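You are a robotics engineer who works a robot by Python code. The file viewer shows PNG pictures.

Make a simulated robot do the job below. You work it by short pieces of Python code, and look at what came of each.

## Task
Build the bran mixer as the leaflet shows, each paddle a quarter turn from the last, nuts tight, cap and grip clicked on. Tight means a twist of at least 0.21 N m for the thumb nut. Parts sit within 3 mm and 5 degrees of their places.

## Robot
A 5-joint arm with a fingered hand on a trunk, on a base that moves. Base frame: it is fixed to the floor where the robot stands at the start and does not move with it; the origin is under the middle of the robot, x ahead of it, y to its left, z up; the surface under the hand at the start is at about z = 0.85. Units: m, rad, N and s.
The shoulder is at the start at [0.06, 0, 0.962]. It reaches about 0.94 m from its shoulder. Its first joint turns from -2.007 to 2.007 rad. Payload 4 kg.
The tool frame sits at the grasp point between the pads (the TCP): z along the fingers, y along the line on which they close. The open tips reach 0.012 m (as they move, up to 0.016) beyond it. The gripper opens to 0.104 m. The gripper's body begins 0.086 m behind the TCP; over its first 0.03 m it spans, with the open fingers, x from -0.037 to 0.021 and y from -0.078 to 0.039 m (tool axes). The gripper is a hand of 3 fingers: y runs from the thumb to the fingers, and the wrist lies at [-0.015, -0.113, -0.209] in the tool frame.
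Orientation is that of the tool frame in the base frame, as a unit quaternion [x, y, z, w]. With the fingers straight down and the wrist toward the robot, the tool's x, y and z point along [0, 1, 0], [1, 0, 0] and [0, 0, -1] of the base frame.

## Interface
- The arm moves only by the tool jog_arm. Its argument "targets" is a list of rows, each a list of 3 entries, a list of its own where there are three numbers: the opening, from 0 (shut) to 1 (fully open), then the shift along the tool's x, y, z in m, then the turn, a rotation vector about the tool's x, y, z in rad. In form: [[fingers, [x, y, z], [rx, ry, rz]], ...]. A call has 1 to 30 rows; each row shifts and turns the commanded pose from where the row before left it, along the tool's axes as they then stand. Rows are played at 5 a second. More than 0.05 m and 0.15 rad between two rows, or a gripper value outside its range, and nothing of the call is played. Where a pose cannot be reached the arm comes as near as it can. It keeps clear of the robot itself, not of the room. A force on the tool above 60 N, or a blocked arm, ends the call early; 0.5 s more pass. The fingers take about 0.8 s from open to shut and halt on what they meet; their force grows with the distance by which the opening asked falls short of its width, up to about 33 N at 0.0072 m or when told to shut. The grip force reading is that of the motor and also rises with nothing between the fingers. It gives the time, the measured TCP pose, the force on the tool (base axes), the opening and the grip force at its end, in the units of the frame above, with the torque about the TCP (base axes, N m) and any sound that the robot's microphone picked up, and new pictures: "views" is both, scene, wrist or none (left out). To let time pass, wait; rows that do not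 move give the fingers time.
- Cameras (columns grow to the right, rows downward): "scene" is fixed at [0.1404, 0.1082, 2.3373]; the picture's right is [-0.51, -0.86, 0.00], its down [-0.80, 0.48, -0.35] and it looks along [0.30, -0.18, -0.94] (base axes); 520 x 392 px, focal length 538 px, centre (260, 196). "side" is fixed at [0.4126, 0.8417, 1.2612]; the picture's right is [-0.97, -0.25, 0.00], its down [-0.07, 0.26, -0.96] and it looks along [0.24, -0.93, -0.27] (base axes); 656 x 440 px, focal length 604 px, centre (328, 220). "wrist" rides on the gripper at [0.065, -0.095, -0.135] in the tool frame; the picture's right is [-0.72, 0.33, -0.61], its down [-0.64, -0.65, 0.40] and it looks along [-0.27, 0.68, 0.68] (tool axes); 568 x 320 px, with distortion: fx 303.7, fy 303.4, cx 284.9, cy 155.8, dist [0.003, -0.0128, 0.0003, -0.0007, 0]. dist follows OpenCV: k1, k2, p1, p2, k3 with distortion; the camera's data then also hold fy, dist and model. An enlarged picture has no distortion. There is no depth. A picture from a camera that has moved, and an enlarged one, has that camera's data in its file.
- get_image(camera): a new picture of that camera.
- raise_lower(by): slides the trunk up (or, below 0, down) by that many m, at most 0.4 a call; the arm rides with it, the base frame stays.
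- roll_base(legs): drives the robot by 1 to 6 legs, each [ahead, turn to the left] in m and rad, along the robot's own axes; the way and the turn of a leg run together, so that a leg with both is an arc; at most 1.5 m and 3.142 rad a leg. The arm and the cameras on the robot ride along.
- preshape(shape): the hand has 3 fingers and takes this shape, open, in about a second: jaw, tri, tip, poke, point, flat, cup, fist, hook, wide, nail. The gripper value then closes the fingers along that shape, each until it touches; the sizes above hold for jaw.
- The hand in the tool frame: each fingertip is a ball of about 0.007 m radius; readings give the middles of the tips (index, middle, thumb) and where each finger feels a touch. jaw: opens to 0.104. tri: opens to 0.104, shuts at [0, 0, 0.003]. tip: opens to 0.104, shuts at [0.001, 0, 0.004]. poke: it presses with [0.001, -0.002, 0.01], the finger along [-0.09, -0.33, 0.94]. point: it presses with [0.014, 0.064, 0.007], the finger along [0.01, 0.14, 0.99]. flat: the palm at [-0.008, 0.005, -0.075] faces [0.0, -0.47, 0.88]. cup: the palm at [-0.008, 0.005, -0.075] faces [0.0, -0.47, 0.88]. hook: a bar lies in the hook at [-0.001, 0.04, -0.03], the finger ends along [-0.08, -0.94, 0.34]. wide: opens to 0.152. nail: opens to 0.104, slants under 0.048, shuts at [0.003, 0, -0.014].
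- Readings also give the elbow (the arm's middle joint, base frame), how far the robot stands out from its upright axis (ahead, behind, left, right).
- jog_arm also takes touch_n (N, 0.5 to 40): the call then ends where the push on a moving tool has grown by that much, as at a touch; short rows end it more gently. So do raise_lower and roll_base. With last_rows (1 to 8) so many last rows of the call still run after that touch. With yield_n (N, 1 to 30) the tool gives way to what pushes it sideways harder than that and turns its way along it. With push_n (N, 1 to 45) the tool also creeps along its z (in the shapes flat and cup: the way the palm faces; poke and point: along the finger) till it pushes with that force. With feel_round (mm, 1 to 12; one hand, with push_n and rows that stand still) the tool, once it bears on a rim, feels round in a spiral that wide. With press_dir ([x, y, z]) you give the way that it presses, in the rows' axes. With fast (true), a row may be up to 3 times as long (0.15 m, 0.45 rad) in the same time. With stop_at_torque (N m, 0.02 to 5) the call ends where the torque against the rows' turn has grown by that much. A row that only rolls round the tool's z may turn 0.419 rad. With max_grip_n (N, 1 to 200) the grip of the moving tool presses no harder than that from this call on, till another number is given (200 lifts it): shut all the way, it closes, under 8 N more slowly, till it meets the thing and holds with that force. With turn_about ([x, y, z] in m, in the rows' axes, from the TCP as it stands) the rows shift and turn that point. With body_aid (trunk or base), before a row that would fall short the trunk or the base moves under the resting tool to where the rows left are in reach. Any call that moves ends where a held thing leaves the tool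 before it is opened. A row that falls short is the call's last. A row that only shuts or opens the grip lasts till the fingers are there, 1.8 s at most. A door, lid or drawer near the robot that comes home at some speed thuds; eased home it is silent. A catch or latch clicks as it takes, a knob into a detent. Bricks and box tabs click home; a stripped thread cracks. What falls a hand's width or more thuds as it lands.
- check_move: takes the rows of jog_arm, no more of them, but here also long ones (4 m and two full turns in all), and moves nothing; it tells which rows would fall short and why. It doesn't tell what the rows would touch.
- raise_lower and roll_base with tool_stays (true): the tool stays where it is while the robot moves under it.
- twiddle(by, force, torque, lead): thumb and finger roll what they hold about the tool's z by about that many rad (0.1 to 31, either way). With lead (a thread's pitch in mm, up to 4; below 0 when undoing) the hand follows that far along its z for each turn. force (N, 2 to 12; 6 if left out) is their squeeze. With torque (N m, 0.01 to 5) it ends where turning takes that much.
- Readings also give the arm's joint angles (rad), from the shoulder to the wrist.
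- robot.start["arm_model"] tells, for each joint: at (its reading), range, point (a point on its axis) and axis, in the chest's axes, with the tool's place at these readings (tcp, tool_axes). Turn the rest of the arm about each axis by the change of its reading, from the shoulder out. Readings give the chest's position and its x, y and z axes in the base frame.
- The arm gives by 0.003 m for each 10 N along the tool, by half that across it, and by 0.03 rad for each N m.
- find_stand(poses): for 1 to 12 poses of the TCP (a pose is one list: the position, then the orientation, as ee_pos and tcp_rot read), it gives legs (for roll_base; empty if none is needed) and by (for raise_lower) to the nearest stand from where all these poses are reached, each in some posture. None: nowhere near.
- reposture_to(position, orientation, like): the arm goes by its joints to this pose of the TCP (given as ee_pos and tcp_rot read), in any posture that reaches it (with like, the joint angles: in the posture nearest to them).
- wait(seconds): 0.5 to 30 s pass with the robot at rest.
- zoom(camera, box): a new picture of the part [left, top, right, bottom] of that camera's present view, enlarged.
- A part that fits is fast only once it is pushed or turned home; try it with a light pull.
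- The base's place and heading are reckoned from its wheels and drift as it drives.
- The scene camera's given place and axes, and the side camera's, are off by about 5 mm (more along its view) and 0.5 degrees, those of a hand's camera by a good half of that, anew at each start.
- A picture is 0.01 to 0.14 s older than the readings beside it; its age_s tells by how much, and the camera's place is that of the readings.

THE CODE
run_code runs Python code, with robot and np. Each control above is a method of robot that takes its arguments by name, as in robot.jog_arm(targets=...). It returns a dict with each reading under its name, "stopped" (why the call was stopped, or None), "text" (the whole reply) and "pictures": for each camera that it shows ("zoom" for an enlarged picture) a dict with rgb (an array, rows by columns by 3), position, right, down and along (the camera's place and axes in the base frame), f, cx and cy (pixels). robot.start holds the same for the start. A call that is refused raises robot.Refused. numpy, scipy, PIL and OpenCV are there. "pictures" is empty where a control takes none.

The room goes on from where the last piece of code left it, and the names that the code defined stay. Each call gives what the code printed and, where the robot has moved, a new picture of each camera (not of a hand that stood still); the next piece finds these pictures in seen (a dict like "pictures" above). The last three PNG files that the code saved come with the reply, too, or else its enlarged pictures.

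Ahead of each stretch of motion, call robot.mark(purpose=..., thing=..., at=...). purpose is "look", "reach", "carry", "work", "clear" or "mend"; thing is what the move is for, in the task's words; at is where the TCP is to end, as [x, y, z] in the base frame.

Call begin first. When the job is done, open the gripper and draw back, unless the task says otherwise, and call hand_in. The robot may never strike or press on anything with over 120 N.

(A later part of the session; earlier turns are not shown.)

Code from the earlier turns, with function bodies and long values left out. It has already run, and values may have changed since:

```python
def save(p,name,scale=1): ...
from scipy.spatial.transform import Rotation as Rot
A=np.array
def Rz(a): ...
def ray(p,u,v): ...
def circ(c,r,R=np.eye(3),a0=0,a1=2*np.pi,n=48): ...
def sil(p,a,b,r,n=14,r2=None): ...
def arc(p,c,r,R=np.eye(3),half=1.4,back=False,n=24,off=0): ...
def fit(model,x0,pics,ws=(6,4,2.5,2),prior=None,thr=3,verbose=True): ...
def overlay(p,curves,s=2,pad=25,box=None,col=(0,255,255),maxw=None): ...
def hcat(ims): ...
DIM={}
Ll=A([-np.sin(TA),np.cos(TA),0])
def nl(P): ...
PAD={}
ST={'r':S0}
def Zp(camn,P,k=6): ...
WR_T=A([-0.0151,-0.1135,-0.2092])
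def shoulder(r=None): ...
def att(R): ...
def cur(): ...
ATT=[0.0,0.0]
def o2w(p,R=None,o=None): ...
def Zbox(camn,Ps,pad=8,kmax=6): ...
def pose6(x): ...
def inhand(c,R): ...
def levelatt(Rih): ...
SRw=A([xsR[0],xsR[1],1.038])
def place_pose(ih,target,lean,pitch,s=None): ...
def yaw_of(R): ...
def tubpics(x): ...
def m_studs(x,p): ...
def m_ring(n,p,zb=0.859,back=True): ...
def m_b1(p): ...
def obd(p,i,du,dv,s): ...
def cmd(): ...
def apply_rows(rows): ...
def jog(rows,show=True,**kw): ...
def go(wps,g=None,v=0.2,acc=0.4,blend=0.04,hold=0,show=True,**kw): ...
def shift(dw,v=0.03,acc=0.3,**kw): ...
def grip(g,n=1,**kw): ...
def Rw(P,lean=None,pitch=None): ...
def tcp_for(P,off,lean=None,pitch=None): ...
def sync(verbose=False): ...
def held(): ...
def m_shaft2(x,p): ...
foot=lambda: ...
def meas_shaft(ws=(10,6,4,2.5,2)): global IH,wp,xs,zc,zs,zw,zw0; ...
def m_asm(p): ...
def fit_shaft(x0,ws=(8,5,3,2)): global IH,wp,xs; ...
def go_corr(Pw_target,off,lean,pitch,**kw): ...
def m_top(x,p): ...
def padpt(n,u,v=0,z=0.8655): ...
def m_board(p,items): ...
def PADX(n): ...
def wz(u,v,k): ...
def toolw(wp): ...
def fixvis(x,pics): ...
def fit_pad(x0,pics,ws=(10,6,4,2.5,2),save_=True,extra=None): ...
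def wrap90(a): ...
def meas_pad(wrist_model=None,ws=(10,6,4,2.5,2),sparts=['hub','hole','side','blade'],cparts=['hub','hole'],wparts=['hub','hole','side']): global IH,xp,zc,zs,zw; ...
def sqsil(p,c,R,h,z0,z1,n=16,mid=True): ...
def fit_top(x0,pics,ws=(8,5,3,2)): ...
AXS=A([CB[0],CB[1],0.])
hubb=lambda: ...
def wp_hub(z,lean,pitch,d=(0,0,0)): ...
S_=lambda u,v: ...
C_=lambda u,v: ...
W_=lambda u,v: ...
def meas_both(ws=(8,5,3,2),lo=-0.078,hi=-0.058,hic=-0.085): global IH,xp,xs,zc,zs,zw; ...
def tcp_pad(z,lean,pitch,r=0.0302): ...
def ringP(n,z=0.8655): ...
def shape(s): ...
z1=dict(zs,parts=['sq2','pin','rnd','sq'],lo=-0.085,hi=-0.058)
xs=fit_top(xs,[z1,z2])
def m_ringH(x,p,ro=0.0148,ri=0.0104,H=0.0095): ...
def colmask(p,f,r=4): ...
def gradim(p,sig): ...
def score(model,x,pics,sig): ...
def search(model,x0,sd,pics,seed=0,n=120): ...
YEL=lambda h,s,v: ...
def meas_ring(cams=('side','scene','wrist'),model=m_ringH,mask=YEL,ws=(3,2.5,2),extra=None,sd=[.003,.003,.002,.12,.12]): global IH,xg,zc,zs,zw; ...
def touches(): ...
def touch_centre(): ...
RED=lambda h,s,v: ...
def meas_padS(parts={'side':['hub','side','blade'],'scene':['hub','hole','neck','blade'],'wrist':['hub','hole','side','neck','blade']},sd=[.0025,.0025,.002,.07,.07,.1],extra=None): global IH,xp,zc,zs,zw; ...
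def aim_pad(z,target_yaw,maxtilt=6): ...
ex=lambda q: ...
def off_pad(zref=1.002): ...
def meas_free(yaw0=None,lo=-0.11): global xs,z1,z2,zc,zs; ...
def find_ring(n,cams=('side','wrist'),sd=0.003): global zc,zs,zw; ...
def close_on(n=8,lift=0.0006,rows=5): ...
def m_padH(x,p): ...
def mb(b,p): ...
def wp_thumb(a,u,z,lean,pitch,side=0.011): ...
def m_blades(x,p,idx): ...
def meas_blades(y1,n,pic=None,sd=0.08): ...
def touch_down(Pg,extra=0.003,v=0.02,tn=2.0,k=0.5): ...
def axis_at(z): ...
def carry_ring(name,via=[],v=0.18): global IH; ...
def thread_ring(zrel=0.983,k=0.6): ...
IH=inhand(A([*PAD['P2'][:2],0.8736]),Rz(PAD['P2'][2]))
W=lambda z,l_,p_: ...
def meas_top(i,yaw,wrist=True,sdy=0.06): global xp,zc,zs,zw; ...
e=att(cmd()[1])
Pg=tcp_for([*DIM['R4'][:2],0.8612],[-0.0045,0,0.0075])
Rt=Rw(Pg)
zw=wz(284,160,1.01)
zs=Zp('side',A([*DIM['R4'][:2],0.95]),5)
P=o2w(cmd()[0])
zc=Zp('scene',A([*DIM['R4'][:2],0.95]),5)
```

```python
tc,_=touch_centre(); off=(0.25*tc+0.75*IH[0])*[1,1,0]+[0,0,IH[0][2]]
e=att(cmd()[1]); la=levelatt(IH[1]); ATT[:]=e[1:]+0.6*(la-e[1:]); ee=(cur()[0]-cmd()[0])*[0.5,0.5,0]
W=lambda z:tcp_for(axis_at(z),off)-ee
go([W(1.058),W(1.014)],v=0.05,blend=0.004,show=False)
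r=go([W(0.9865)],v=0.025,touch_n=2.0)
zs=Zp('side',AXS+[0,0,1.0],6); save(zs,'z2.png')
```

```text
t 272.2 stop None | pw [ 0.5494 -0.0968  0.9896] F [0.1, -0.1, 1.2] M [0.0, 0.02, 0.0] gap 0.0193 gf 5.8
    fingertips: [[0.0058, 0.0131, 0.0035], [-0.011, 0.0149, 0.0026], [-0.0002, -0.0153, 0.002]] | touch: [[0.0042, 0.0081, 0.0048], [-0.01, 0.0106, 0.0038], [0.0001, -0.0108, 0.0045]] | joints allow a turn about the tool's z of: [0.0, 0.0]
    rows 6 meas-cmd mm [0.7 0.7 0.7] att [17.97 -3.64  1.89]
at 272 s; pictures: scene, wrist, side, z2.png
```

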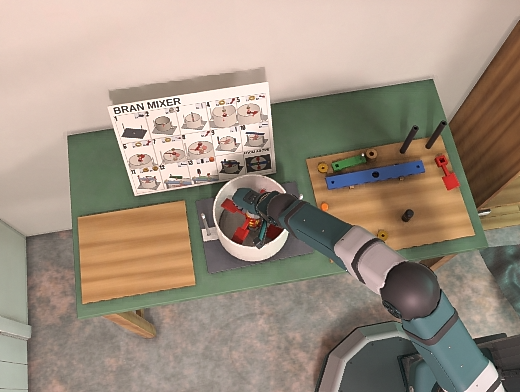

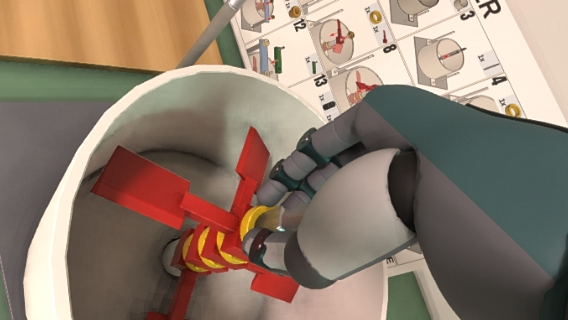

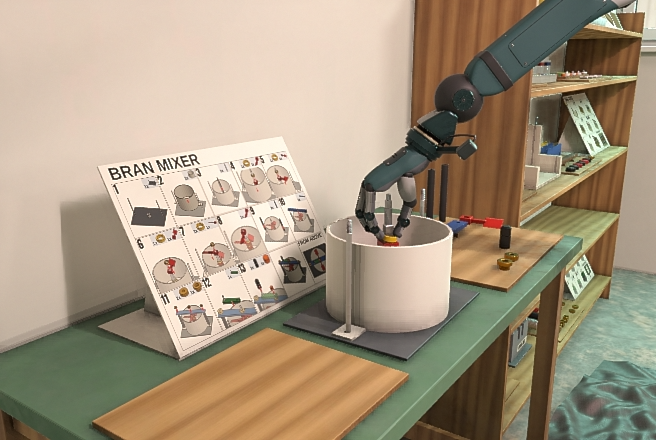

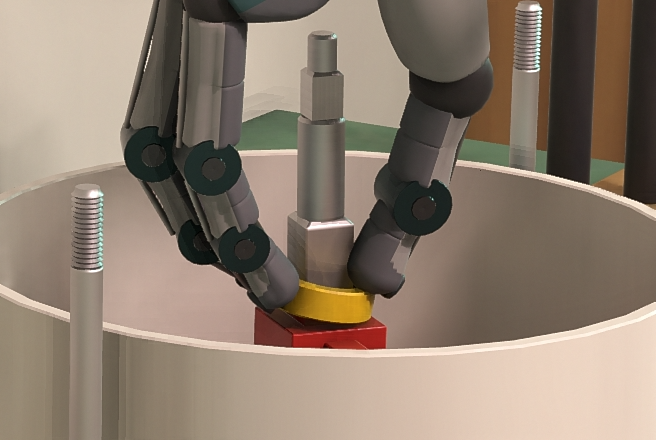

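```python
sc=dict(robot.get_image(camera='scene')['pictures']['scene'],cam='scene'); sd_=dict(robot.get_image(camera='side')['pictures']['side'],cam='side')
# shelf's back edge: vertical line, intersect the side camera's ray with the scene camera's
t1,d1=ray(sd_,414,100)
for uv in [(457,118),(490,72),(520,30)]:
    t2,d2=ray(sc,*uv); s=np.linalg.solve(np.c_[d1[:2],-d2[:2]],(t2-t1)[:2]); Q=t2+s[1]*d2; print(Q,nl(Q))
print('joints',ST['r']['joint_angles'] if 'joint_angles' in ST['r'] else [k for k in ST['r']]); print([ (j['at'],j['range']) for j in robot.start['arm_model']['joints']] if 'joints' in robot.start['arm_model'] else robot.start['arm_model'])
S=o2w(shoulder()); print('shoulder',S,nl(S))
for l in [0,3,5,6,8,10]:
    l=np.radians(l); Pt=padpt('P4',0.0195,-0.0108,0.8655); Pg=tcp_for(Pt,[0,-0.022,0.0035],l,0); Rt=Rw(Pg,l,0)
    wr=Pg+Rt@WR_T; ax=Rt.T@Rz(PAD['P4'][2])[:,0]
    print(np.degrees(l).round(0),'theta',np.degrees(np.arctan2(-ax[0],-ax[1])).round(1),'arm dir',np.degrees(np.arctan2(*(wr-S)[1::-1])).round(1),'hub',Rt.T@(padpt('P4',0,0,0.8738)-Pg),'sl2',Rt.T@(A([*DIM['sl2'][:2],0.94])-Pg),'wrist nl',nl(wr),'Pg',Pg)
print(ST['r']['text'])
```

```text
[ 0.614  -1.0352  0.515 ] [ 0.9284 -0.766 ]
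[ 0.6148 -1.0422  0.8181] [ 0.9314 -0.7723]
[ 0.6152 -1.046   1.0306] [ 0.9331 -0.7757]
joints ['stopped', 'text', 't', 'ee_pos', 'tcp_rot', 'ft_force', 'moment', 'finger_gap', 'finger_force', 'shape', 'fingertips', 'touch', 'joint angles', 'elbow', "joints allow a turn about the tool's z of", 'trunk travel left (down, up)', 'robot x, y, heading', 'stands out', 'chest position', 'chest axes', 'pictures']
{'at': [1.21737, 0.36303, 0.0, 1.41703, 0.0, 0.71558, -0.01414], 'range': [[-1.95477, 1.95477], [-0.31416, 2.70526], [0.0, 0.0], [0.03491, 2.56563], [0.0, 0.0], [-2.00713, 2.00713], [-3.00197, 3.00197]], 'point': [[0.06, 0.0001, -0.0999], [0.06, 0.0001, 0.0001], [0.0725, -0.0339, 0.0952], [0.1138, -0.1458, 0.304], [0.1549, -0.2572, 0.317], [0.2366, -0.4785, 0.2669], [0.2511, -0.518, 0.211]], 'axis': [[0.0, -0.0001, -1.0], [0.9382, 0.3461, 0.0], [0.0, 0.0, 0.0], [0.9382, 0.3461, 0.0], [0.0, 0.0, 0.0], [0.9382, 0.3461, 0.0], [0.2083, -0.5647, -0.7986]], 'slides': [False, False, False, False, False, False, False], 'tcp': [0.2895, -0.5798, 0.0576], 'tool_axes': [[0.9342, 0.3567, -0.0086], [0.3567, -0.9342, 0.0001], [-0.008, -0.0031, -1.0]]}
shoulder [-0.095  -0.2567  1.1798] [-0.0024 -0.2737]
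0.0 theta 27.1 arm dir -40.3 hub [-0.0007  0.0003 -0.0048] sl2 [ 0.0384  0.0466 -0.071 ] wrist nl [ 0.5263 -0.4712] Pg [ 0.4319 -0.6835  0.869 ]
3.0 theta 31.5 arm dir -40.7 hub [ 0.0014  0.0003 -0.0047] sl2 [ 0.0474  0.0434 -0.0686] wrist nl [ 0.5232 -0.4743] Pg [ 0.4306 -0.6848  0.869 ]
5.0 theta 34.3 arm dir -41.0 hub [ 0.0028  0.0002 -0.0046] sl2 [ 0.0531  0.0412 -0.0666] wrist nl [ 0.5207 -0.4761] Pg [ 0.4297 -0.6857  0.869 ]
6.0 theta 35.7 arm dir -41.1 hub [ 0.0035  0.0001 -0.0045] sl2 [ 0.0559  0.04   -0.0655] wrist nl [ 0.5192 -0.4769] Pg [ 0.4293 -0.6861  0.869 ]
8.0 theta 38.4 arm dir -41.3 hub [ 0.0049 -0.     -0.0042] sl2 [ 0.0612  0.0375 -0.0631] wrist nl [ 0.5161 -0.4783] Pg [ 0.4283 -0.6868  0.869 ]
10.0 theta 41.0 arm dir -41.6 hub [ 0.0062 -0.0002 -0.0038] sl2 [ 0.0663  0.035  -0.0605] wrist nl [ 0.5126 -0.4794] Pg [ 0.4274 -0.6875  0.8689]
t: 272.2
ee_pos: [0.5469, -0.0979, 0.9915]
tcp_rot: [0.588, 0.808, -0.032, 0.016]
ft_force: [0.1, -0.1, 1.2]
moment: [0.0, 0.02, 0.0]
finger_gap: 0.0193
finger_force: 5.8
shape: jaw
fingertips: [[0.0058, 0.0131, 0.0035], [-0.011, 0.0149, 0.0026], [-0.0002, -0.0153, 0.002]]
touch: [[0.0042, 0.0081, 0.0048], [-0.01, 0.0106, 0.0038], [0.0001, -0.0108, 0.0045]]
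joint angles: [0.99, 0.752, 0.0, 1.515, 0.0, 0.257, -0.108]
elbow: [0.1576, -0.1999, 1.4043]
joints allow a turn about the tool's z of: [0.0, 0.0]
trunk travel left (down, up): [-0.694, 0.296]
robot x, y, heading: [-0.1153, -0.3145, 1.22]
stands out: [0.48, 0.286, 0.326, 0.602]
chest position: [-0.1161, -0.313, 1.181]
chest axes: [[0.3473, 0.9377, 0.0001], [-0.9377, 0.3473, 0.0], [-0.0001, 0.0, 1.0]]
at 272 s; pictures: none, as the robot has not moved
```

```python
P=o2w(cmd()[0]); e=att(cmd()[1])
robot.mark(purpose='clear',thing='ring 4',at=[float(P[0]),float(P[1]),1.09])
grip(0.5,2,show=False)
ATT[:]=[np.radians(4),0]
Pg=tcp_for(padpt('P4',0.0195,-0.0108,0.8677),[0,-0.022,0.0035]); print(Pg)
robot.mark(purpose='reach',thing='paddle 5',at=[float(a) for a in Pg])
go([dict(p=P*[1,1,0]+[0,0,1.11],lean=e[1],pitch=e[2]),Pg*[1,1,0]+[0,0,1.075],Pg+[0,0,0.032]],g=0.5,v=0.19,acc=0.3,blend=0.035,hold=1)
zw=Zbox('wrist',A([padpt('P4',-0.02,0,0.88),padpt('P4',0.09,0.02),padpt('P4',0.09,-0.02),padpt('P4',0,0,0.85)]),25); zw['wk']=1.5; zw['parts']=['hub','hole','neck','blade','blade2']; colmask(zw,RED,4)
x0=A([*PAD['P4'][:2],0.8738,0,0,PAD['P4'][2]]); fixvis(x0,[zw]); m=lambda x,p:m_padH([x[0],x[1],0.8738,0,0,x[2]],p)
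x=fit(m,x0[[0,1,5]],[zw],ws=(4,3,2)); print((x-x0[[0,1,5]])*[1000,1000,57.3]); save(overlay(zw,m(x,zw),s=1.5),'z1.png')
im=meas_free(np.radians(123),lo=-0.066); save(hcat([im,zs['rgb']]),'z2.png')
```

```text
[ 0.4302 -0.6853  0.8712]
t 279.4 stop None | pw [ 0.4305 -0.6855  0.9028] F [-0.1, 0.1, -0.5] M [0.0, -0.02, 0.02] gap 0.0506 gf 0.1
    fingertips: [[0.0061, 0.0328, 0.0041], [-0.0113, 0.0332, 0.0035], [0.0003, -0.0334, 0.0034]] | joints allow a turn about the tool's z of: [0.0, 0.0]
    rows 27 meas-cmd mm [ 0.3 -0.3 -0.4] att [-46.06   4.     0.12]
fit n ['76/152'] med 0.28 inl 0.92
[ 0.6382 -0.4044  0.2756]
fit n ['158/170', '124/140'] med 0.34 inl 0.8
shaft [ 0.5489 -0.1017  1.0517] [  2.7   3.3 122.6]
at 279 s; pictures: scene, wrist, side, z1.png, z2.png
```

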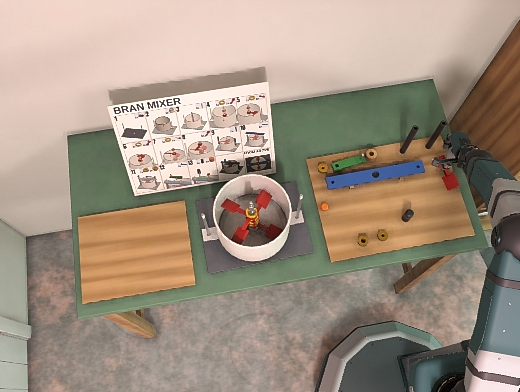

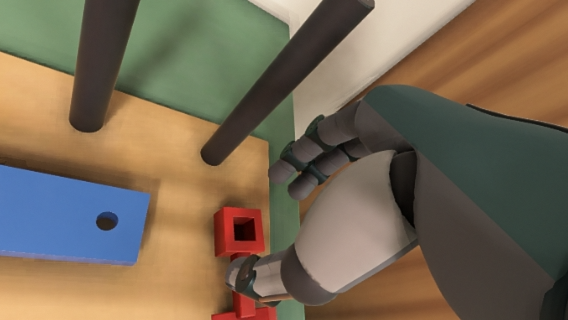

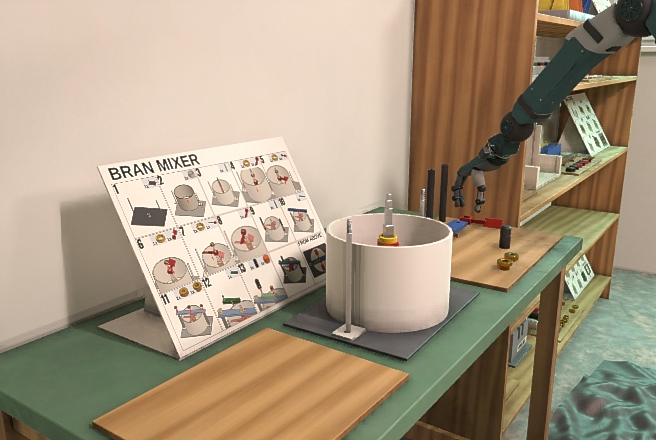

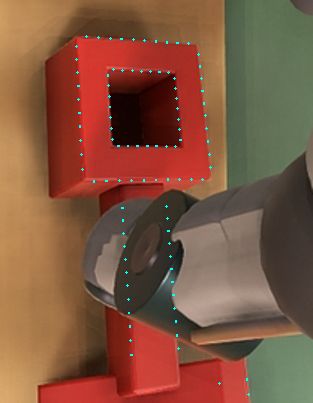

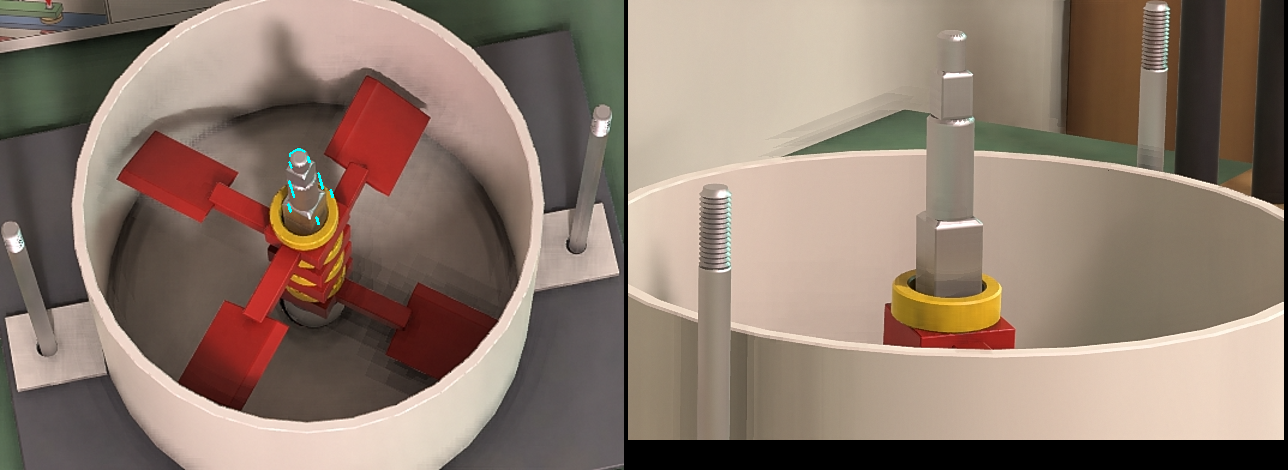

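```python
xs[2]=1.0535
def axis_at(z):
    k=(z-0.868)/(1.0535-0.868); return A([*(AXS[:2]*(1-k)+xs[:2]*k),z])
Pg=Pg+A([0.0003,-0.0002,0])
r=go([Pg],v=0.025,touch_n=2.0)
grip(0,5,max_grip_n=14)
IH=inhand(*pose6([*x[:2],0.8738,0,0,x[2]]))
meas_padS(parts={'side':['hub','side','blade'],'scene':['blade','blade2'],'wrist':['hub','hole','neck','side']})
```

```text
t 281.2 stop None | pw [ 0.4306 -0.6852  0.8717] F [-0.7, 1.1, -1.0] M [0.02, 0.01, 0.03] gap 0.0506 gf 0.1
    fingertips: [[0.0061, 0.0328, 0.0041], [-0.0113, 0.0332, 0.0035], [0.0003, -0.0334, 0.0034]] | joints allow a turn about the tool's z of: [0.0, 0.0]
    rows 7 meas-cmd mm [0.1 0.2 0.5] att [-46.17   4.04   0.23]
t 283.2 stop None | pw [ 0.4306 -0.6852  0.8719] F [-0.2, 0.3, 0.3] M [-0.02, 0.0, 0.01] gap 0.0211 gf 9.9
    mean force: [0.07, -0.11, 0.14] | fingertips: [[0.0072, 0.0183, 0.0045], [-0.0109, 0.016, 0.0044], [0.0001, -0.0224, 0.0028]] | touch: [[0.005, 0.0137, 0.0053], [-0.0074, 0.0124, 0.0042], [-0.0001, -0.0192, 0.0038]] | joints allow a turn about the tool's z of: [0.0, 0.0]
    rows 5 meas-cmd mm [0.1 0.2 0.7] att [-46.06   4.     0.12]
fit n ['85/119', '58/60', '75/123'] med 0.3 inl 0.82
hub [ 0.4306 -0.6838  0.873 ] [ -3.8  -0.3 168.6] pred [ -0.    0.  167.1] in hand [ 0.0011 -0.001  -0.001 ] level [ 1.1 -2.2]
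at 283 s; pictures: scene, wrist, side, z1.png
```

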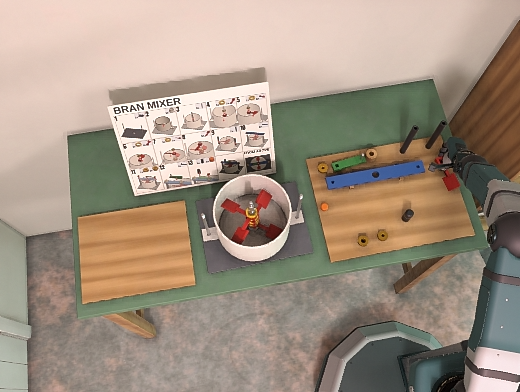

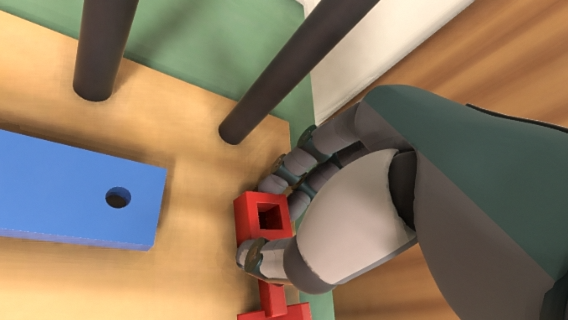

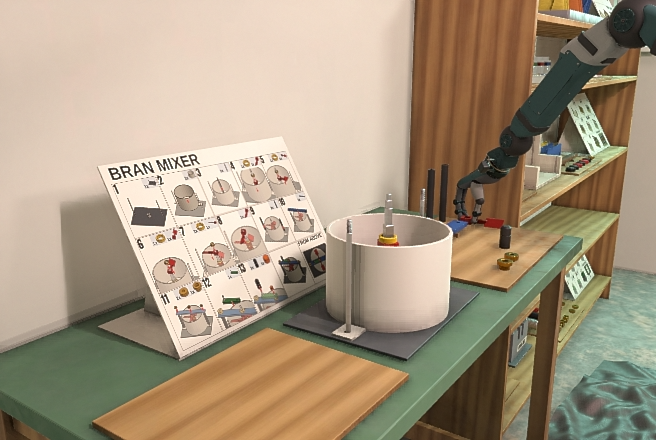

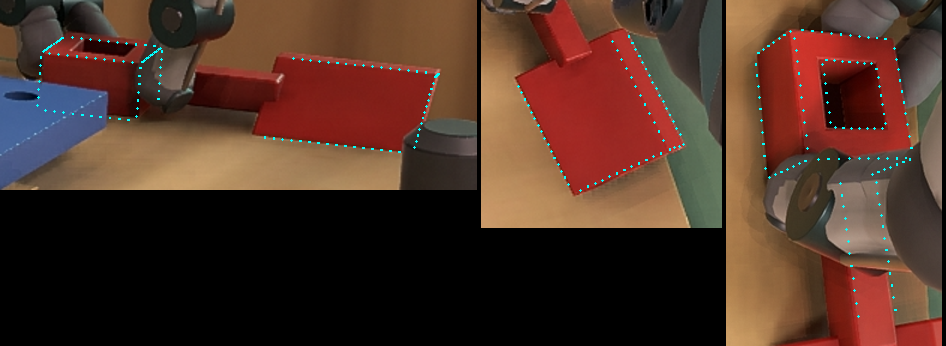

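```python
IH=inhand(*pose6([0.4312,-0.6842,0.8738,-0.02,0,np.radians(168.3)]))
ATT[:]=aim_pad(1.02, xs[5]+np.pi/2+np.radians(2.0),5)
dd=(xs[:3]-AXS)*[1,1,0]
w=wp_hub(1.059,ATT[0],ATT[1],dd); print(w, np.degrees(ATT))
P=o2w(cmd()[0]); e=att(cmd()[1])
robot.mark(purpose='carry',thing='paddle 5',at=[float(a) for a in w['p']])
go([dict(p=P*[1,1,0]+[0,0,1.10],lean=e[1],pitch=e[2]),dict(w,p=w['p']+[0,0,0.025]),w],v=0.18,acc=0.25,blend=0.04,hold=1)
meas_padS(parts={'side':['hub','side','blade'],'scene':['blade','blade2'],'wrist':['hub','hole','neck','side']},extra=ex); off_pad()
```

```text
level mismatch 7.3 tilt 5.0 left 0.4
{'p': array([ 0.5493, -0.1041,  1.0734]), 'lean': np.float64(0.14057066360815884), 'pitch': np.float64(-0.009266630605629975)} [ 8.0541 -0.5309]
t 289.4 stop None | pw [ 0.5497 -0.1049  1.0727] F [-0.5, -0.9, 0.0] M [-0.04, 0.03, -0.02] gap 0.0211 gf 9.7
    fingertips: [[0.0072, 0.0183, 0.0045], [-0.0109, 0.016, 0.0044], [-0.0001, -0.0221, 0.0032]] | touch: [[0.005, 0.0145, 0.0043], [-0.0073, 0.0134, 0.0039], [0.0014, -0.0178, 0.0027]] | joints allow a turn about the tool's z of: [0.0, 0.0]
    rows 28 meas-cmd mm [ 0.4 -0.7 -0.7] att [ 1.02  8.19 -0.64]
fit n ['100/129', '24/60', '85/123'] med 0.48 inl 0.71
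hub [ 0.5499 -0.1012  1.0754] [  -4.7    3.4 -145.5] pred [  -4.2    3.  -144.7] in hand [ 0.004   0.0003 -0.0021] level [ 2.4 -0.4]
bottom-shaft top mm [1.1 2.2 5.4] mismatch 1.8
at 289 s; pictures: scene, wrist, side, z1.png
```

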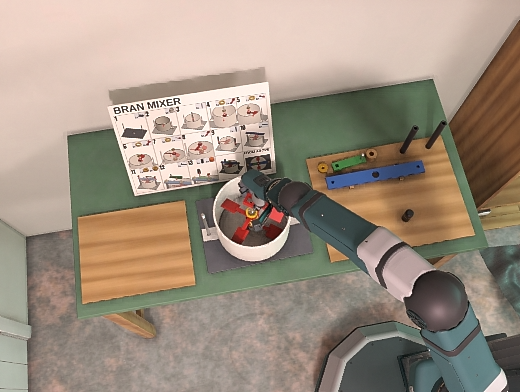

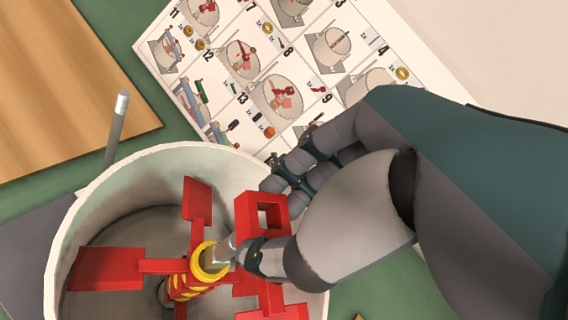

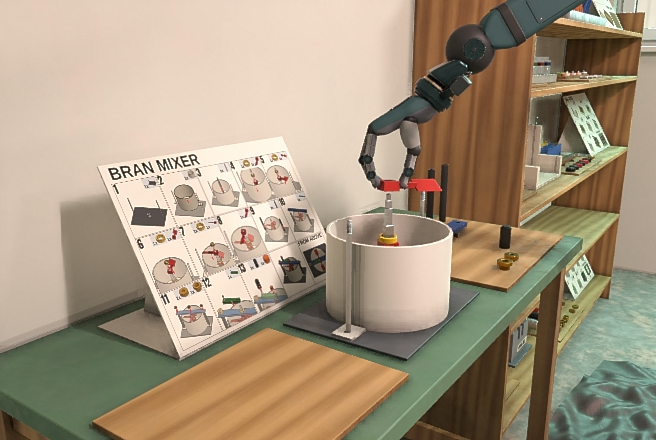

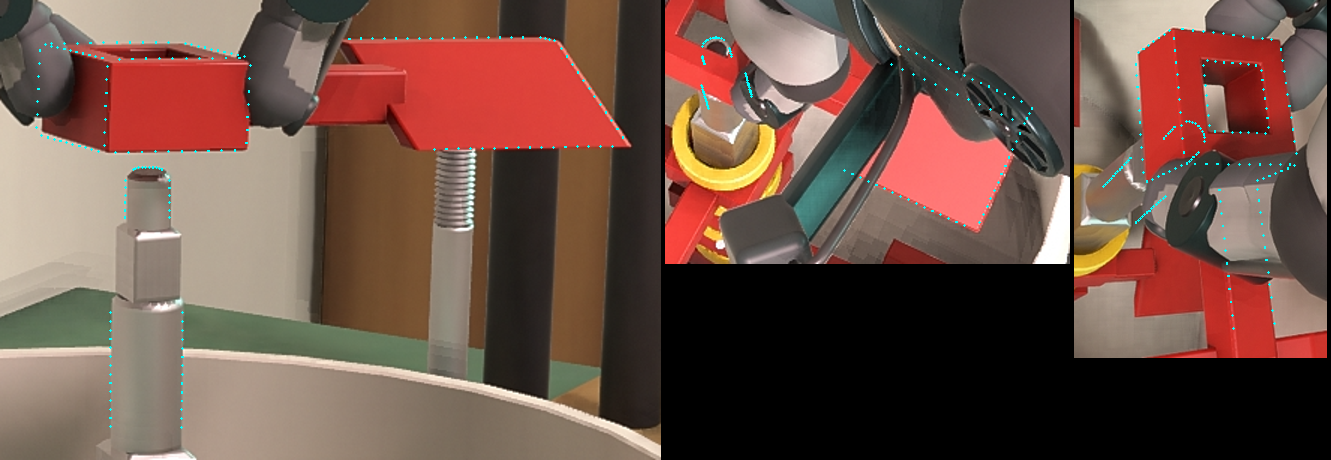

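```python
la=levelatt(IH[1]); l,pt=la[0]+np.radians(5.1),la[1]; ATT[:]=[l,pt]
print('yaw mismatch',np.degrees(wrap90(yaw_of(place_pose(IH,AXS+[0,0,1.018],l,pt)[1])-xs[5])))
ee=(cur()[0]-cmd()[0])*[0.6,0.6,0]
W=lambda z,l_,p_,k=0:wp_hub(z,l_,p_,(axis_at(z)-AXS)*[1,1,0]-ee+k*Ll3)
Ll3=A([Ll[0],Ll[1],0])
go([W(1.056,l,pt),W(1.02,l,pt,0.0003),W(1.007,l,pt,0.0003)],v=0.05,blend=0.004,show=False)
r=go([W(0.997,l,pt)],v=0.02,touch_n=2.5)
print(held()[0]); zs=Zp('side',AXS+[0,0,1.0],6); save(zs,'z2.png')
```

```text
yaw mismatch 2.1096657505562955
t 291.9 stop None | pw [ 0.5488 -0.1078  1.0111] F [0.2, -0.3, 0.0] M [0.02, -0.02, -0.02] gap 0.021 gf 9.5
    fingertips: [[0.0072, 0.0183, 0.0045], [-0.0109, 0.016, 0.0044], [0.0008, -0.022, 0.0031]] | touch: [[0.0047, 0.0148, 0.0038], [-0.0071, 0.0135, 0.0038], [0.0001, -0.018, 0.003]] | joints allow a turn about the tool's z of: [0.0, 0.0]
    rows 3 meas-cmd mm [ 1.  -0.4  0.3] att [ 1.41  7.62 -0.42]
[ 0.549  -0.1041  1.0137]
at 292 s; pictures: scene, wrist, side, z2.png
```

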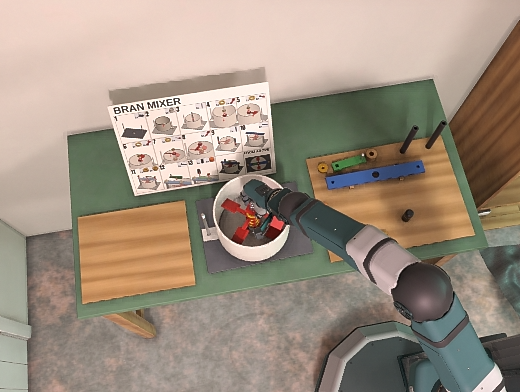

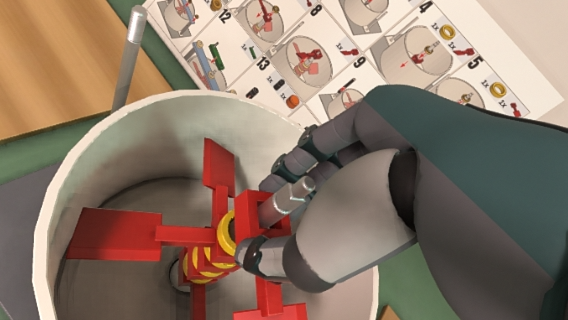

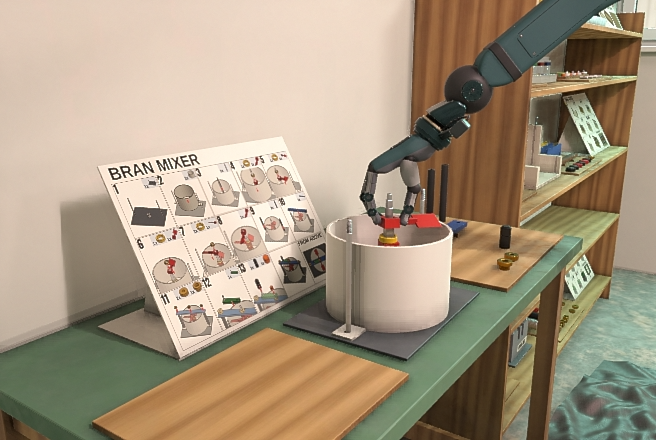

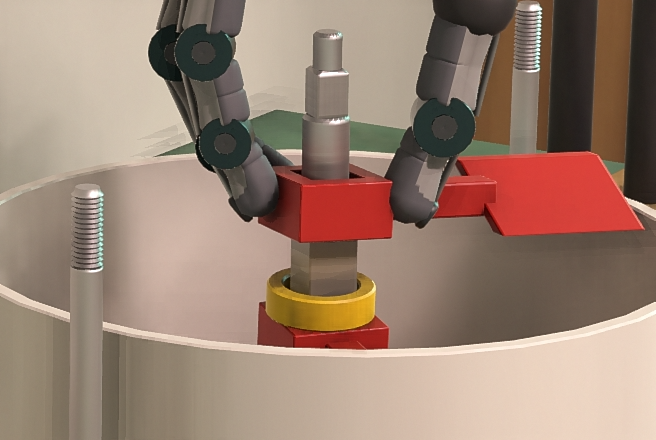

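```python
l2=la[0]+np.radians(1.5)
r=go([W(0.991,l2+0.01,pt),W(0.9855,l2,pt)],v=0.02,blend=0.002,touch_n=2.5)
print(held()[0])
robot.mark(purpose='clear',thing='paddle 5',at=[float(a) for a in o2w(cur()[0])])
grip(0.5,2)
meas_top(4,218)
```

```text
t 293.6 stop None | pw [ 0.5487 -0.1073  0.9986] F [-0.1, -1.1, 1.1] M [0.0, 0.01, -0.03] gap 0.021 gf 8.9
    fingertips: [[0.0072, 0.0183, 0.0045], [-0.0113, 0.0151, 0.0046], [0.0008, -0.022, 0.0031]] | touch: [[0.0057, 0.0147, 0.0039], [-0.0068, 0.0129, 0.0048], [0.0013, -0.0174, 0.0032]] | joints allow a turn about the tool's z of: [0.0, 0.0]
    rows 6 meas-cmd mm [ 0.7 -0.5 -1. ] att [ 6.58  3.81 -0.14]
[ 0.5486 -0.1034  1.001 ]
t 295.0 stop None | pw [ 0.5488 -0.1071  0.9988] F [-0.1, -0.3, 0.3] M [0.03, -0.02, 0.01] gap 0.0522 gf 0.1
    mean force: [-0.25, 0.07, -0.13] | fingertips: [[0.0058, 0.033, 0.0043], [-0.0113, 0.0327, 0.0033], [-0.0003, -0.0344, 0.003]] | joints allow a turn about the tool's z of: [0.0, 0.0]
    rows 2 meas-cmd mm [ 0.8 -0.3 -0.8] att [ 6.58  3.8  -0.3 ]
fit n ['38/124', '22/60'] med 0.11 inl 0.88
[ 0.5468 -0.1061  0.9979] [  1.5149   3.9465 214.4737]
at 295 s; pictures: scene, wrist, side, z1.png, z2.png
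```

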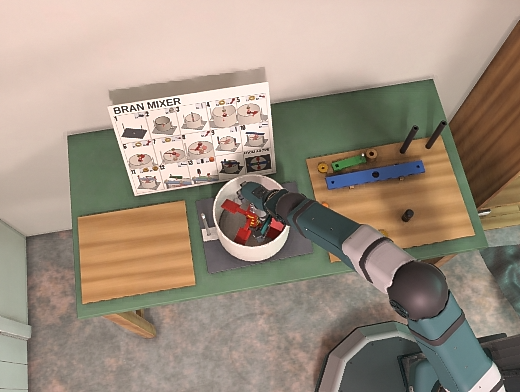

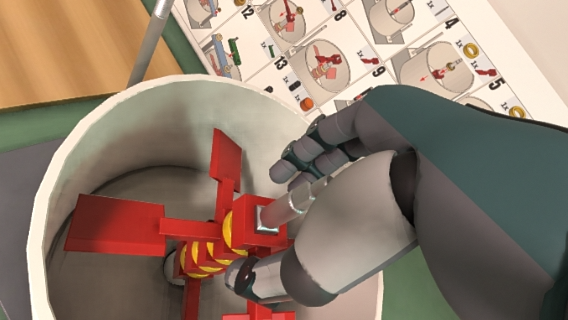

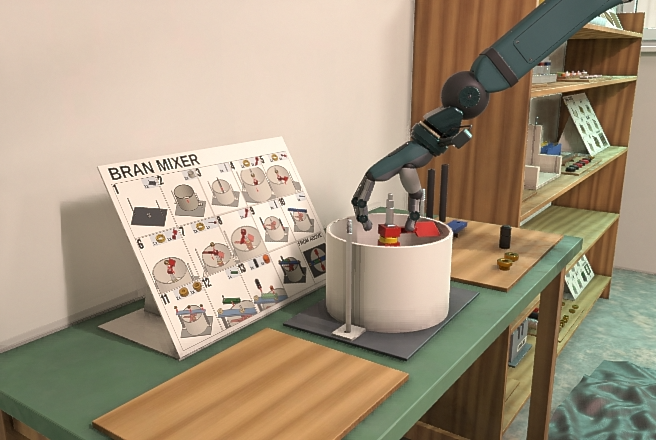

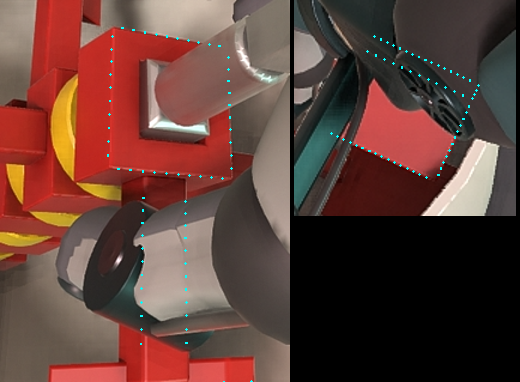

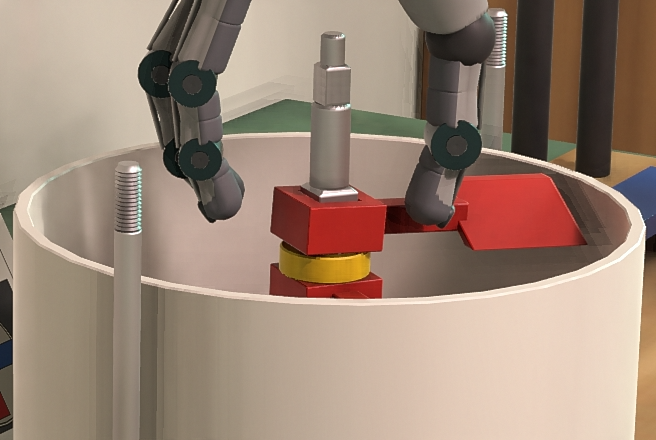

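```python
TIP0=A([[0.006,0.009,0.004],[-0.011,0.009,0.004],[0,-0.010,0.003]])
def wp_push(a,pitch,u=0.062,vlead=-0.0138,z=0.988,lean=0.0,c=None):
    c=(AXS*[1,1,0] if c is None else c); a=np.radians(a); pitch=np.radians(pitch); lean=np.radians(lean); Rp=Rz(a); v=-0.022
    for i in range(4):
        p=c+Rp@A([u,v,0])+[0,0,z+0.0038]; Rt=Rw(p,lean,pitch); T=(p+TIP0@Rt.T-c)@Rp
        v+=vlead-(T[:,1]-1.69*(T[:,2]-z)).max()
    return dict(p=c+Rp@A([u,v,0])+[0,0,z+0.0038],lean=lean,pitch=pitch,g=0.04)
pol=lambda a,r,z:AXS*[1,1,0]+[r*np.cos(np.radians(a)),r*np.sin(np.radians(a)),z]
pre=[dict(p=pol(97,0.036,0.998),lean=np.radians(2),pitch=0,g=0.5),dict(p=pol(103,0.052,0.997),lean=0,pitch=0,g=0.35),dict(p=pol(125,0.060,0.995),lean=0,pitch=np.radians(-2),g=0.1),dict(p=pol(150,0.064,0.993),lean=0,pitch=np.radians(-3),g=0.04),wp_push(204,-3)]
arcw=[wp_push(a,np.interp(a,[214,280,374],[-3,0,7])) for a in np.linspace(214,374,13)]
for w in pre+arcw:
    Rt=Rw(w['p'],w['lean'],w['pitch']); d=w['p']-AXS
    print(round(np.degrees(np.arctan2(d[1],d[0]))%360),round(np.hypot(*d[:2]),3),'shaft top in tool',Rt.T@(AXS*[1,1,0]+[0,0,1.0535]-w['p']),'stud',Rt.T@(SRw*[1,1,0]+[0,0,1.038]-w['p']))
print(o2w(cmd()[0])-AXS,AXS)
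```

```text
97 0.036 shaft top in tool [-0.0339 -0.0033 -0.0567] stud [-0.1444 -0.0698 -0.0451]
103 0.052 shaft top in tool [-0.0519 -0.0032 -0.0565] stud [-0.1567 -0.0776 -0.041 ]
125 0.06 shaft top in tool [-0.057   0.0206 -0.0578] stud [-0.1613 -0.0551 -0.045 ]
150 0.064 shaft top in tool [-0.046   0.0476 -0.0581] stud [-0.1515 -0.0266 -0.0465]
181 0.067 shaft top in tool [-0.0138  0.0689 -0.0582] stud [-0.1227 -0.0001 -0.0463]
190 0.068 shaft top in tool [-0.002   0.0707 -0.0581] stud [-0.1121  0.0037 -0.0461]
203 0.068 shaft top in tool [ 0.0147  0.0689 -0.0589] stud [-0.0971  0.0048 -0.046 ]
217 0.068 shaft top in tool [ 0.0312  0.0622 -0.0598] stud [-0.0822  0.0011 -0.0462]
231 0.067 shaft top in tool [ 0.0458  0.0508 -0.0607] stud [-0.0689 -0.0076 -0.0464]
246 0.067 shaft top in tool [ 0.0569  0.0355 -0.0613] stud [-0.0587 -0.0209 -0.0464]
260 0.066 shaft top in tool [ 0.0636  0.0189 -0.0617] stud [-0.0526 -0.0361 -0.0462]
272 0.067 shaft top in tool [ 0.0666  0.0035 -0.0618] stud [-0.0499 -0.0507 -0.0453]
285 0.067 shaft top in tool [ 0.0662 -0.0125 -0.0613] stud [-0.0502 -0.0665 -0.0439]
298 0.067 shaft top in tool [ 0.0622 -0.0281 -0.0603] stud [-0.0539 -0.0825 -0.0419]
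312 0.067 shaft top in tool [ 0.0549 -0.0424 -0.0589] stud [-0.0606 -0.0977 -0.0394]
326 0.067 shaft top in tool [ 0.0445 -0.0546 -0.0571] stud [-0.07   -0.1114 -0.0366]
340 0.066 shaft top in tool [ 0.0319 -0.064  -0.0553] stud [-0.0816 -0.1226 -0.0336]
355 0.066 shaft top in tool [ 0.0175 -0.0702 -0.0535] stud [-0.0945 -0.1309 -0.0305]
[ 0.0014 -0.0018  0.9996] [ 0.5465 -0.1049  0.    ]
at 295 s; pictures: none, as the robot has not moved
```

```python
robot.mark(purpose='work',thing='paddle 5 and shaft',at=[float(a) for a in arcw[-1]['p']])
go(pre,v=0.06,acc=0.3,blend=0.012,show=False)
r=go(arcw,v=0.04,acc=0.2,blend=0.006,touch_n=4)
zs=Zp('side',AXS+[0,0,1.0],4); zc=Zp('scene',AXS+[0,0,0.95],5); save(hcat([zs['rgb'],zc['rgb']]),'z2.png')
```

```text
t 306.5 stop None | pw [ 0.6115 -0.1111  0.9918] F [-1.4, 0.3, 3.4] M [0.01, -0.09, 0.0] gap 0.0047 gf 0.0
    fingertips: [[0.0062, 0.0094, 0.0039], [-0.0112, 0.0077, 0.0038], [0.0002, -0.0097, 0.0034]] | touch: [[0.0098, 0.0106, 0.0125], [-0.0127, 0.0313, -0.0037], -] | joints allow a turn about the tool's z of: [0.0, 0.0]
    rows 27 meas-cmd mm [-0.3 -0.5 -0. ] att [10.4   0.    7.16]
at 307 s; pictures: scene, wrist, side, z2.png
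```

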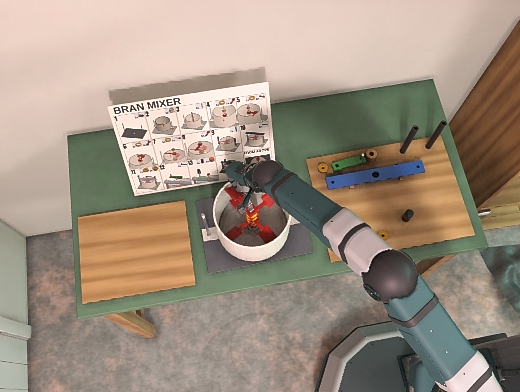

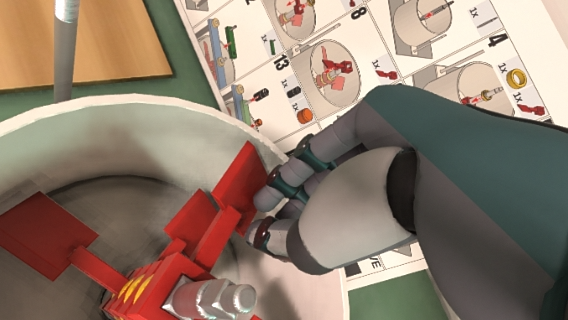

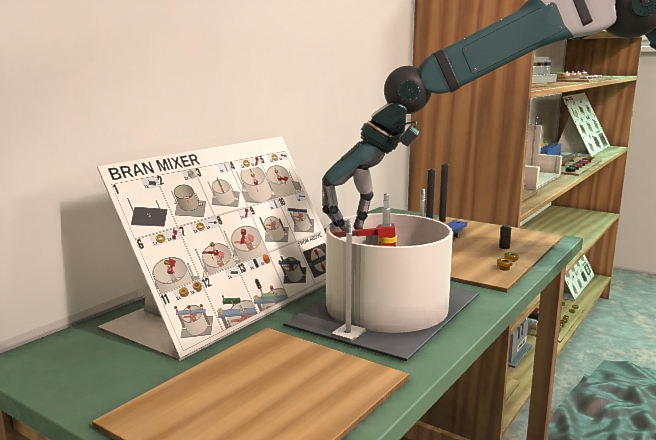

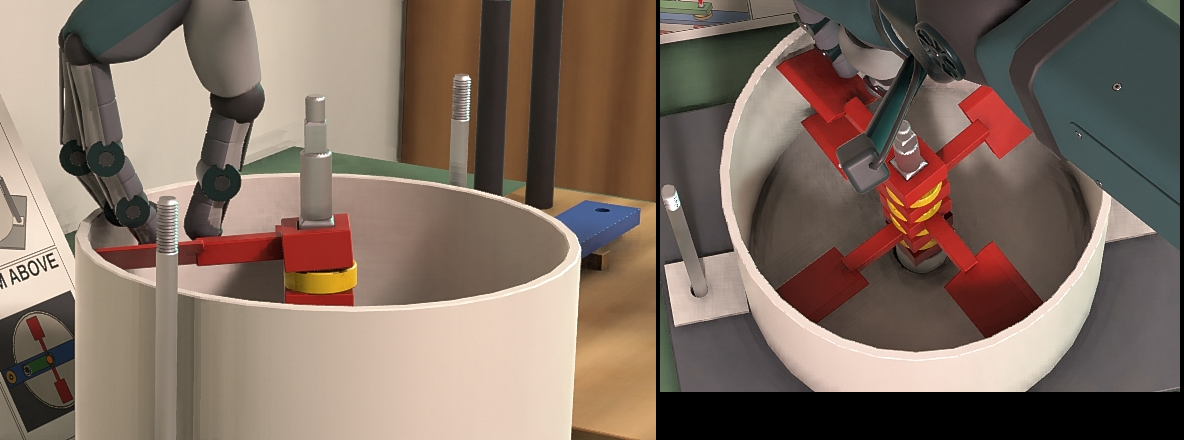

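```python
P=o2w(cmd()[0]); e=att(cmd()[1])
ATT[:]=[0,0]
OFFS=A([-0.0025,-0.001,0.004])
Pg=tcp_for([*DIM['sl1'][:2],1.006-0.0065],OFFS); print(Pg)
robot.mark(purpose='reach',thing='sleeve 1',at=[float(a) for a in Pg])
go([dict(p=P*[1,1,0]+[-0.002,-0.003,1.10],lean=e[1],pitch=e[2],g=0.04),dict(p=Pg*[1,1,0]+[0,0,1.085],g=0.36),dict(p=Pg+[0,0,0.028],g=0.36)],v=0.19,acc=0.3,blend=0.035,hold=1)
def m_sl(x,p):
    c=A([x[0],x[1],1.006]); return [circ(c,0.0045,n=24)]+sil(p,c-[0,0,.002],c-[0,0,.07],0.0087,n=30)
zw=Zbox('wrist',A([[*DIM['sl1'][:2],1.02],[*DIM['sl1'][:2],0.93]]),35); zw['wk']=2
x=fit(m_sl,DIM['sl1'][:2],[zw],ws=(5,3,2)); print('sl1 by wrist',(x-DIM['sl1'][:2])*1000); save(overlay(zw,m_sl(x,zw),s=1.5,pad=60),'z1.png')
im=meas_free(np.radians(282),lo=-0.057); o,im2=meas_blades(np.radians(12),5)
save(hcat([overlay(zc,m_asm(dict(zc,boss=False))+sum([m_blades(x_,zc,[i]) for i,x_ in enumerate(o)],[]),box='all',s=1.6),overlay(zs,m_top(xs,z1),box='all',s=1.2)]),'z2.png')
```

```text
[ 0.5217 -0.6072  1.0035]
t 311.2 stop None | pw [ 0.5217 -0.6079  1.0309] F [-0.3, -1.2, 0.3] M [0.0, -0.06, 0.0] gap 0.0367 gf 0.1
    fingertips: [[0.0064, 0.0259, 0.0041], [-0.011, 0.0258, 0.0043], [0.0001, -0.0264, 0.0029]] | joints allow a turn about the tool's z of: [0.0, 0.0]
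    rows 21 meas-cmd mm [ 0.  -0.7 -0.6] att [-30.67  -0.1    0.06]
fit n ['78/84'] med 0.25 inl 0.96
sl1 by wrist [0.2343 1.5191]
fit n ['119/170', '137/140'] med 0.22 inl 0.77
shaft [ 0.5485 -0.1032  1.0537] [ -0.7   0.7 280. ]
paddle 1 yaw 11.9 mod 11.9 shift [1.3 0.8]
paddle 2 yaw 98.8 mod 8.8 shift [ 0.5 -3.5]
paddle 3 yaw -171.4 mod 8.6 shift [2.1 1.3]
paddle 4 yaw -79.9 mod 10.1 shift [-0.1  2.8]
paddle 5 yaw 11.6 mod 11.6 shift [-2.3  1.4]
at 311 s; pictures: scene, wrist, side, z1.png, z2.png
```

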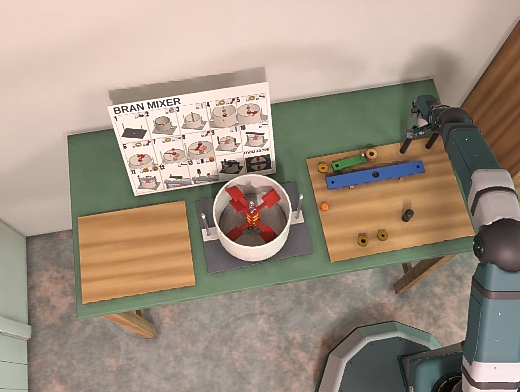

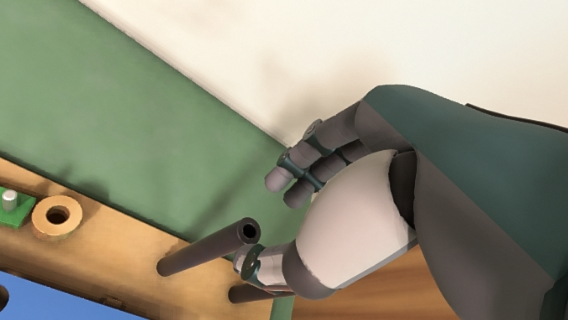

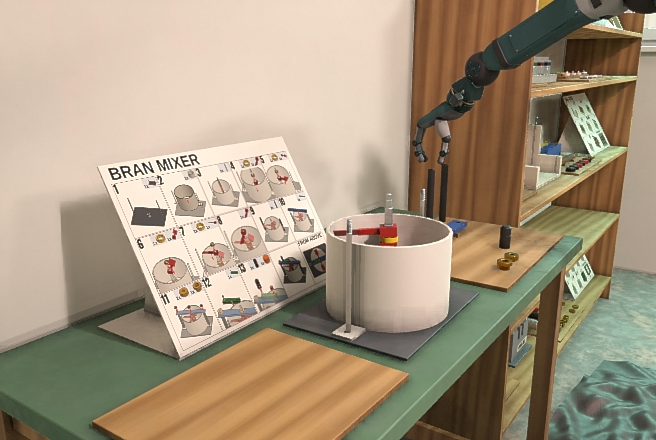

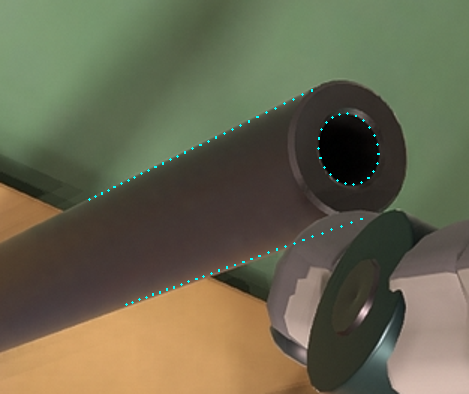

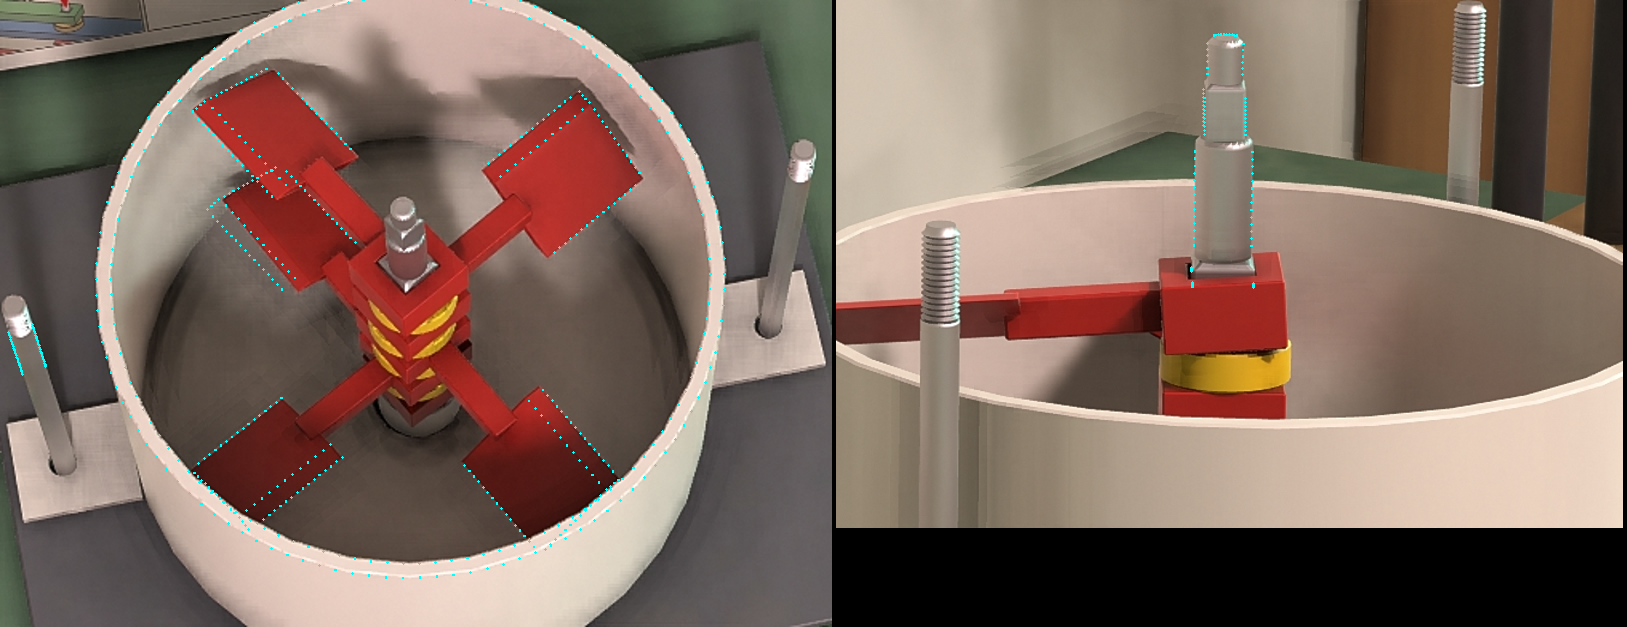

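```python
Pg=tcp_for([DIM['sl1'][0],DIM['sl1'][1]+0.0008,1.006-0.0065],OFFS)-(cur()[0]-cmd()[0])*[0.5,0.5,0]
go([Pg],v=0.05,acc=0.2,show=False)
grip(0,5,max_grip_n=10)
print(touch_centre())
def m_slH(x,p):
    "x: top centre (3), bottom xy offset (2)"
    t=A(x[:3]); L_=0.149; b=t+A([x[3],x[4],-np.sqrt(L_**2-x[3]**2-x[4]**2)]); a=(t-b)/L_; R=Rot.align_vectors([a],[[0,0,1]])[0].as_matrix()
    lo,hi=p.get('rng',(0.002,0.128))
    out=sil(p,b+a*lo,b+a*hi,0.0087,n=40)
    if p.get('end',True): out.append(arc(p,b+a*0.0004,0.0085,R,half=1.0,n=12))
    if p.get('top',False): out.append(circ(t,0.0047,R,n=20))
    return out
zs=Zp('side',A([*DIM['sl1'][:2],0.96]),6); zw=Zbox('wrist',A([[*DIM['sl1'][:2],1.02],[*DIM['sl1'][:2],0.85]]),35); zc=Zp('scene',A([*DIM['sl1'][:2],0.93]),6)
x0=A([*DIM['sl1'][:3],0,0]); save(hcat([overlay(q,m_slH(x0,q),s=1.3,pad=50) for q in (zs,zc,zw)]),'z1.png')
```

```text
t 314.9 stop None | pw [ 0.5227 -0.6059  1.0032] F [0.2, 0.1, -0.3] M [0.02, -0.01, 0.01] gap 0.0101 gf 7.2
    mean force: [0.04, 0.24, 0.13] | fingertips: [[0.006, 0.0078, 0.0028], [-0.0108, 0.0114, 0.0045], [0.0009, -0.0144, 0.0031]] | touch: [[0.0021, 0.0042, 0.0036], [-0.0084, 0.0058, 0.0051], [-0.0015, -0.0082, 0.0025]] | joints allow a turn about the tool's z of: [0.0, 0.0]
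    rows 5 meas-cmd mm [ 1.   0.2 -0.3] att [-30.67  -0.1    0.06]
(array([-0.004 , -0.0007,  0.0037]), np.float64(0.007871800060833795))
at 315 s; pictures: scene, wrist, side, z1.png
```

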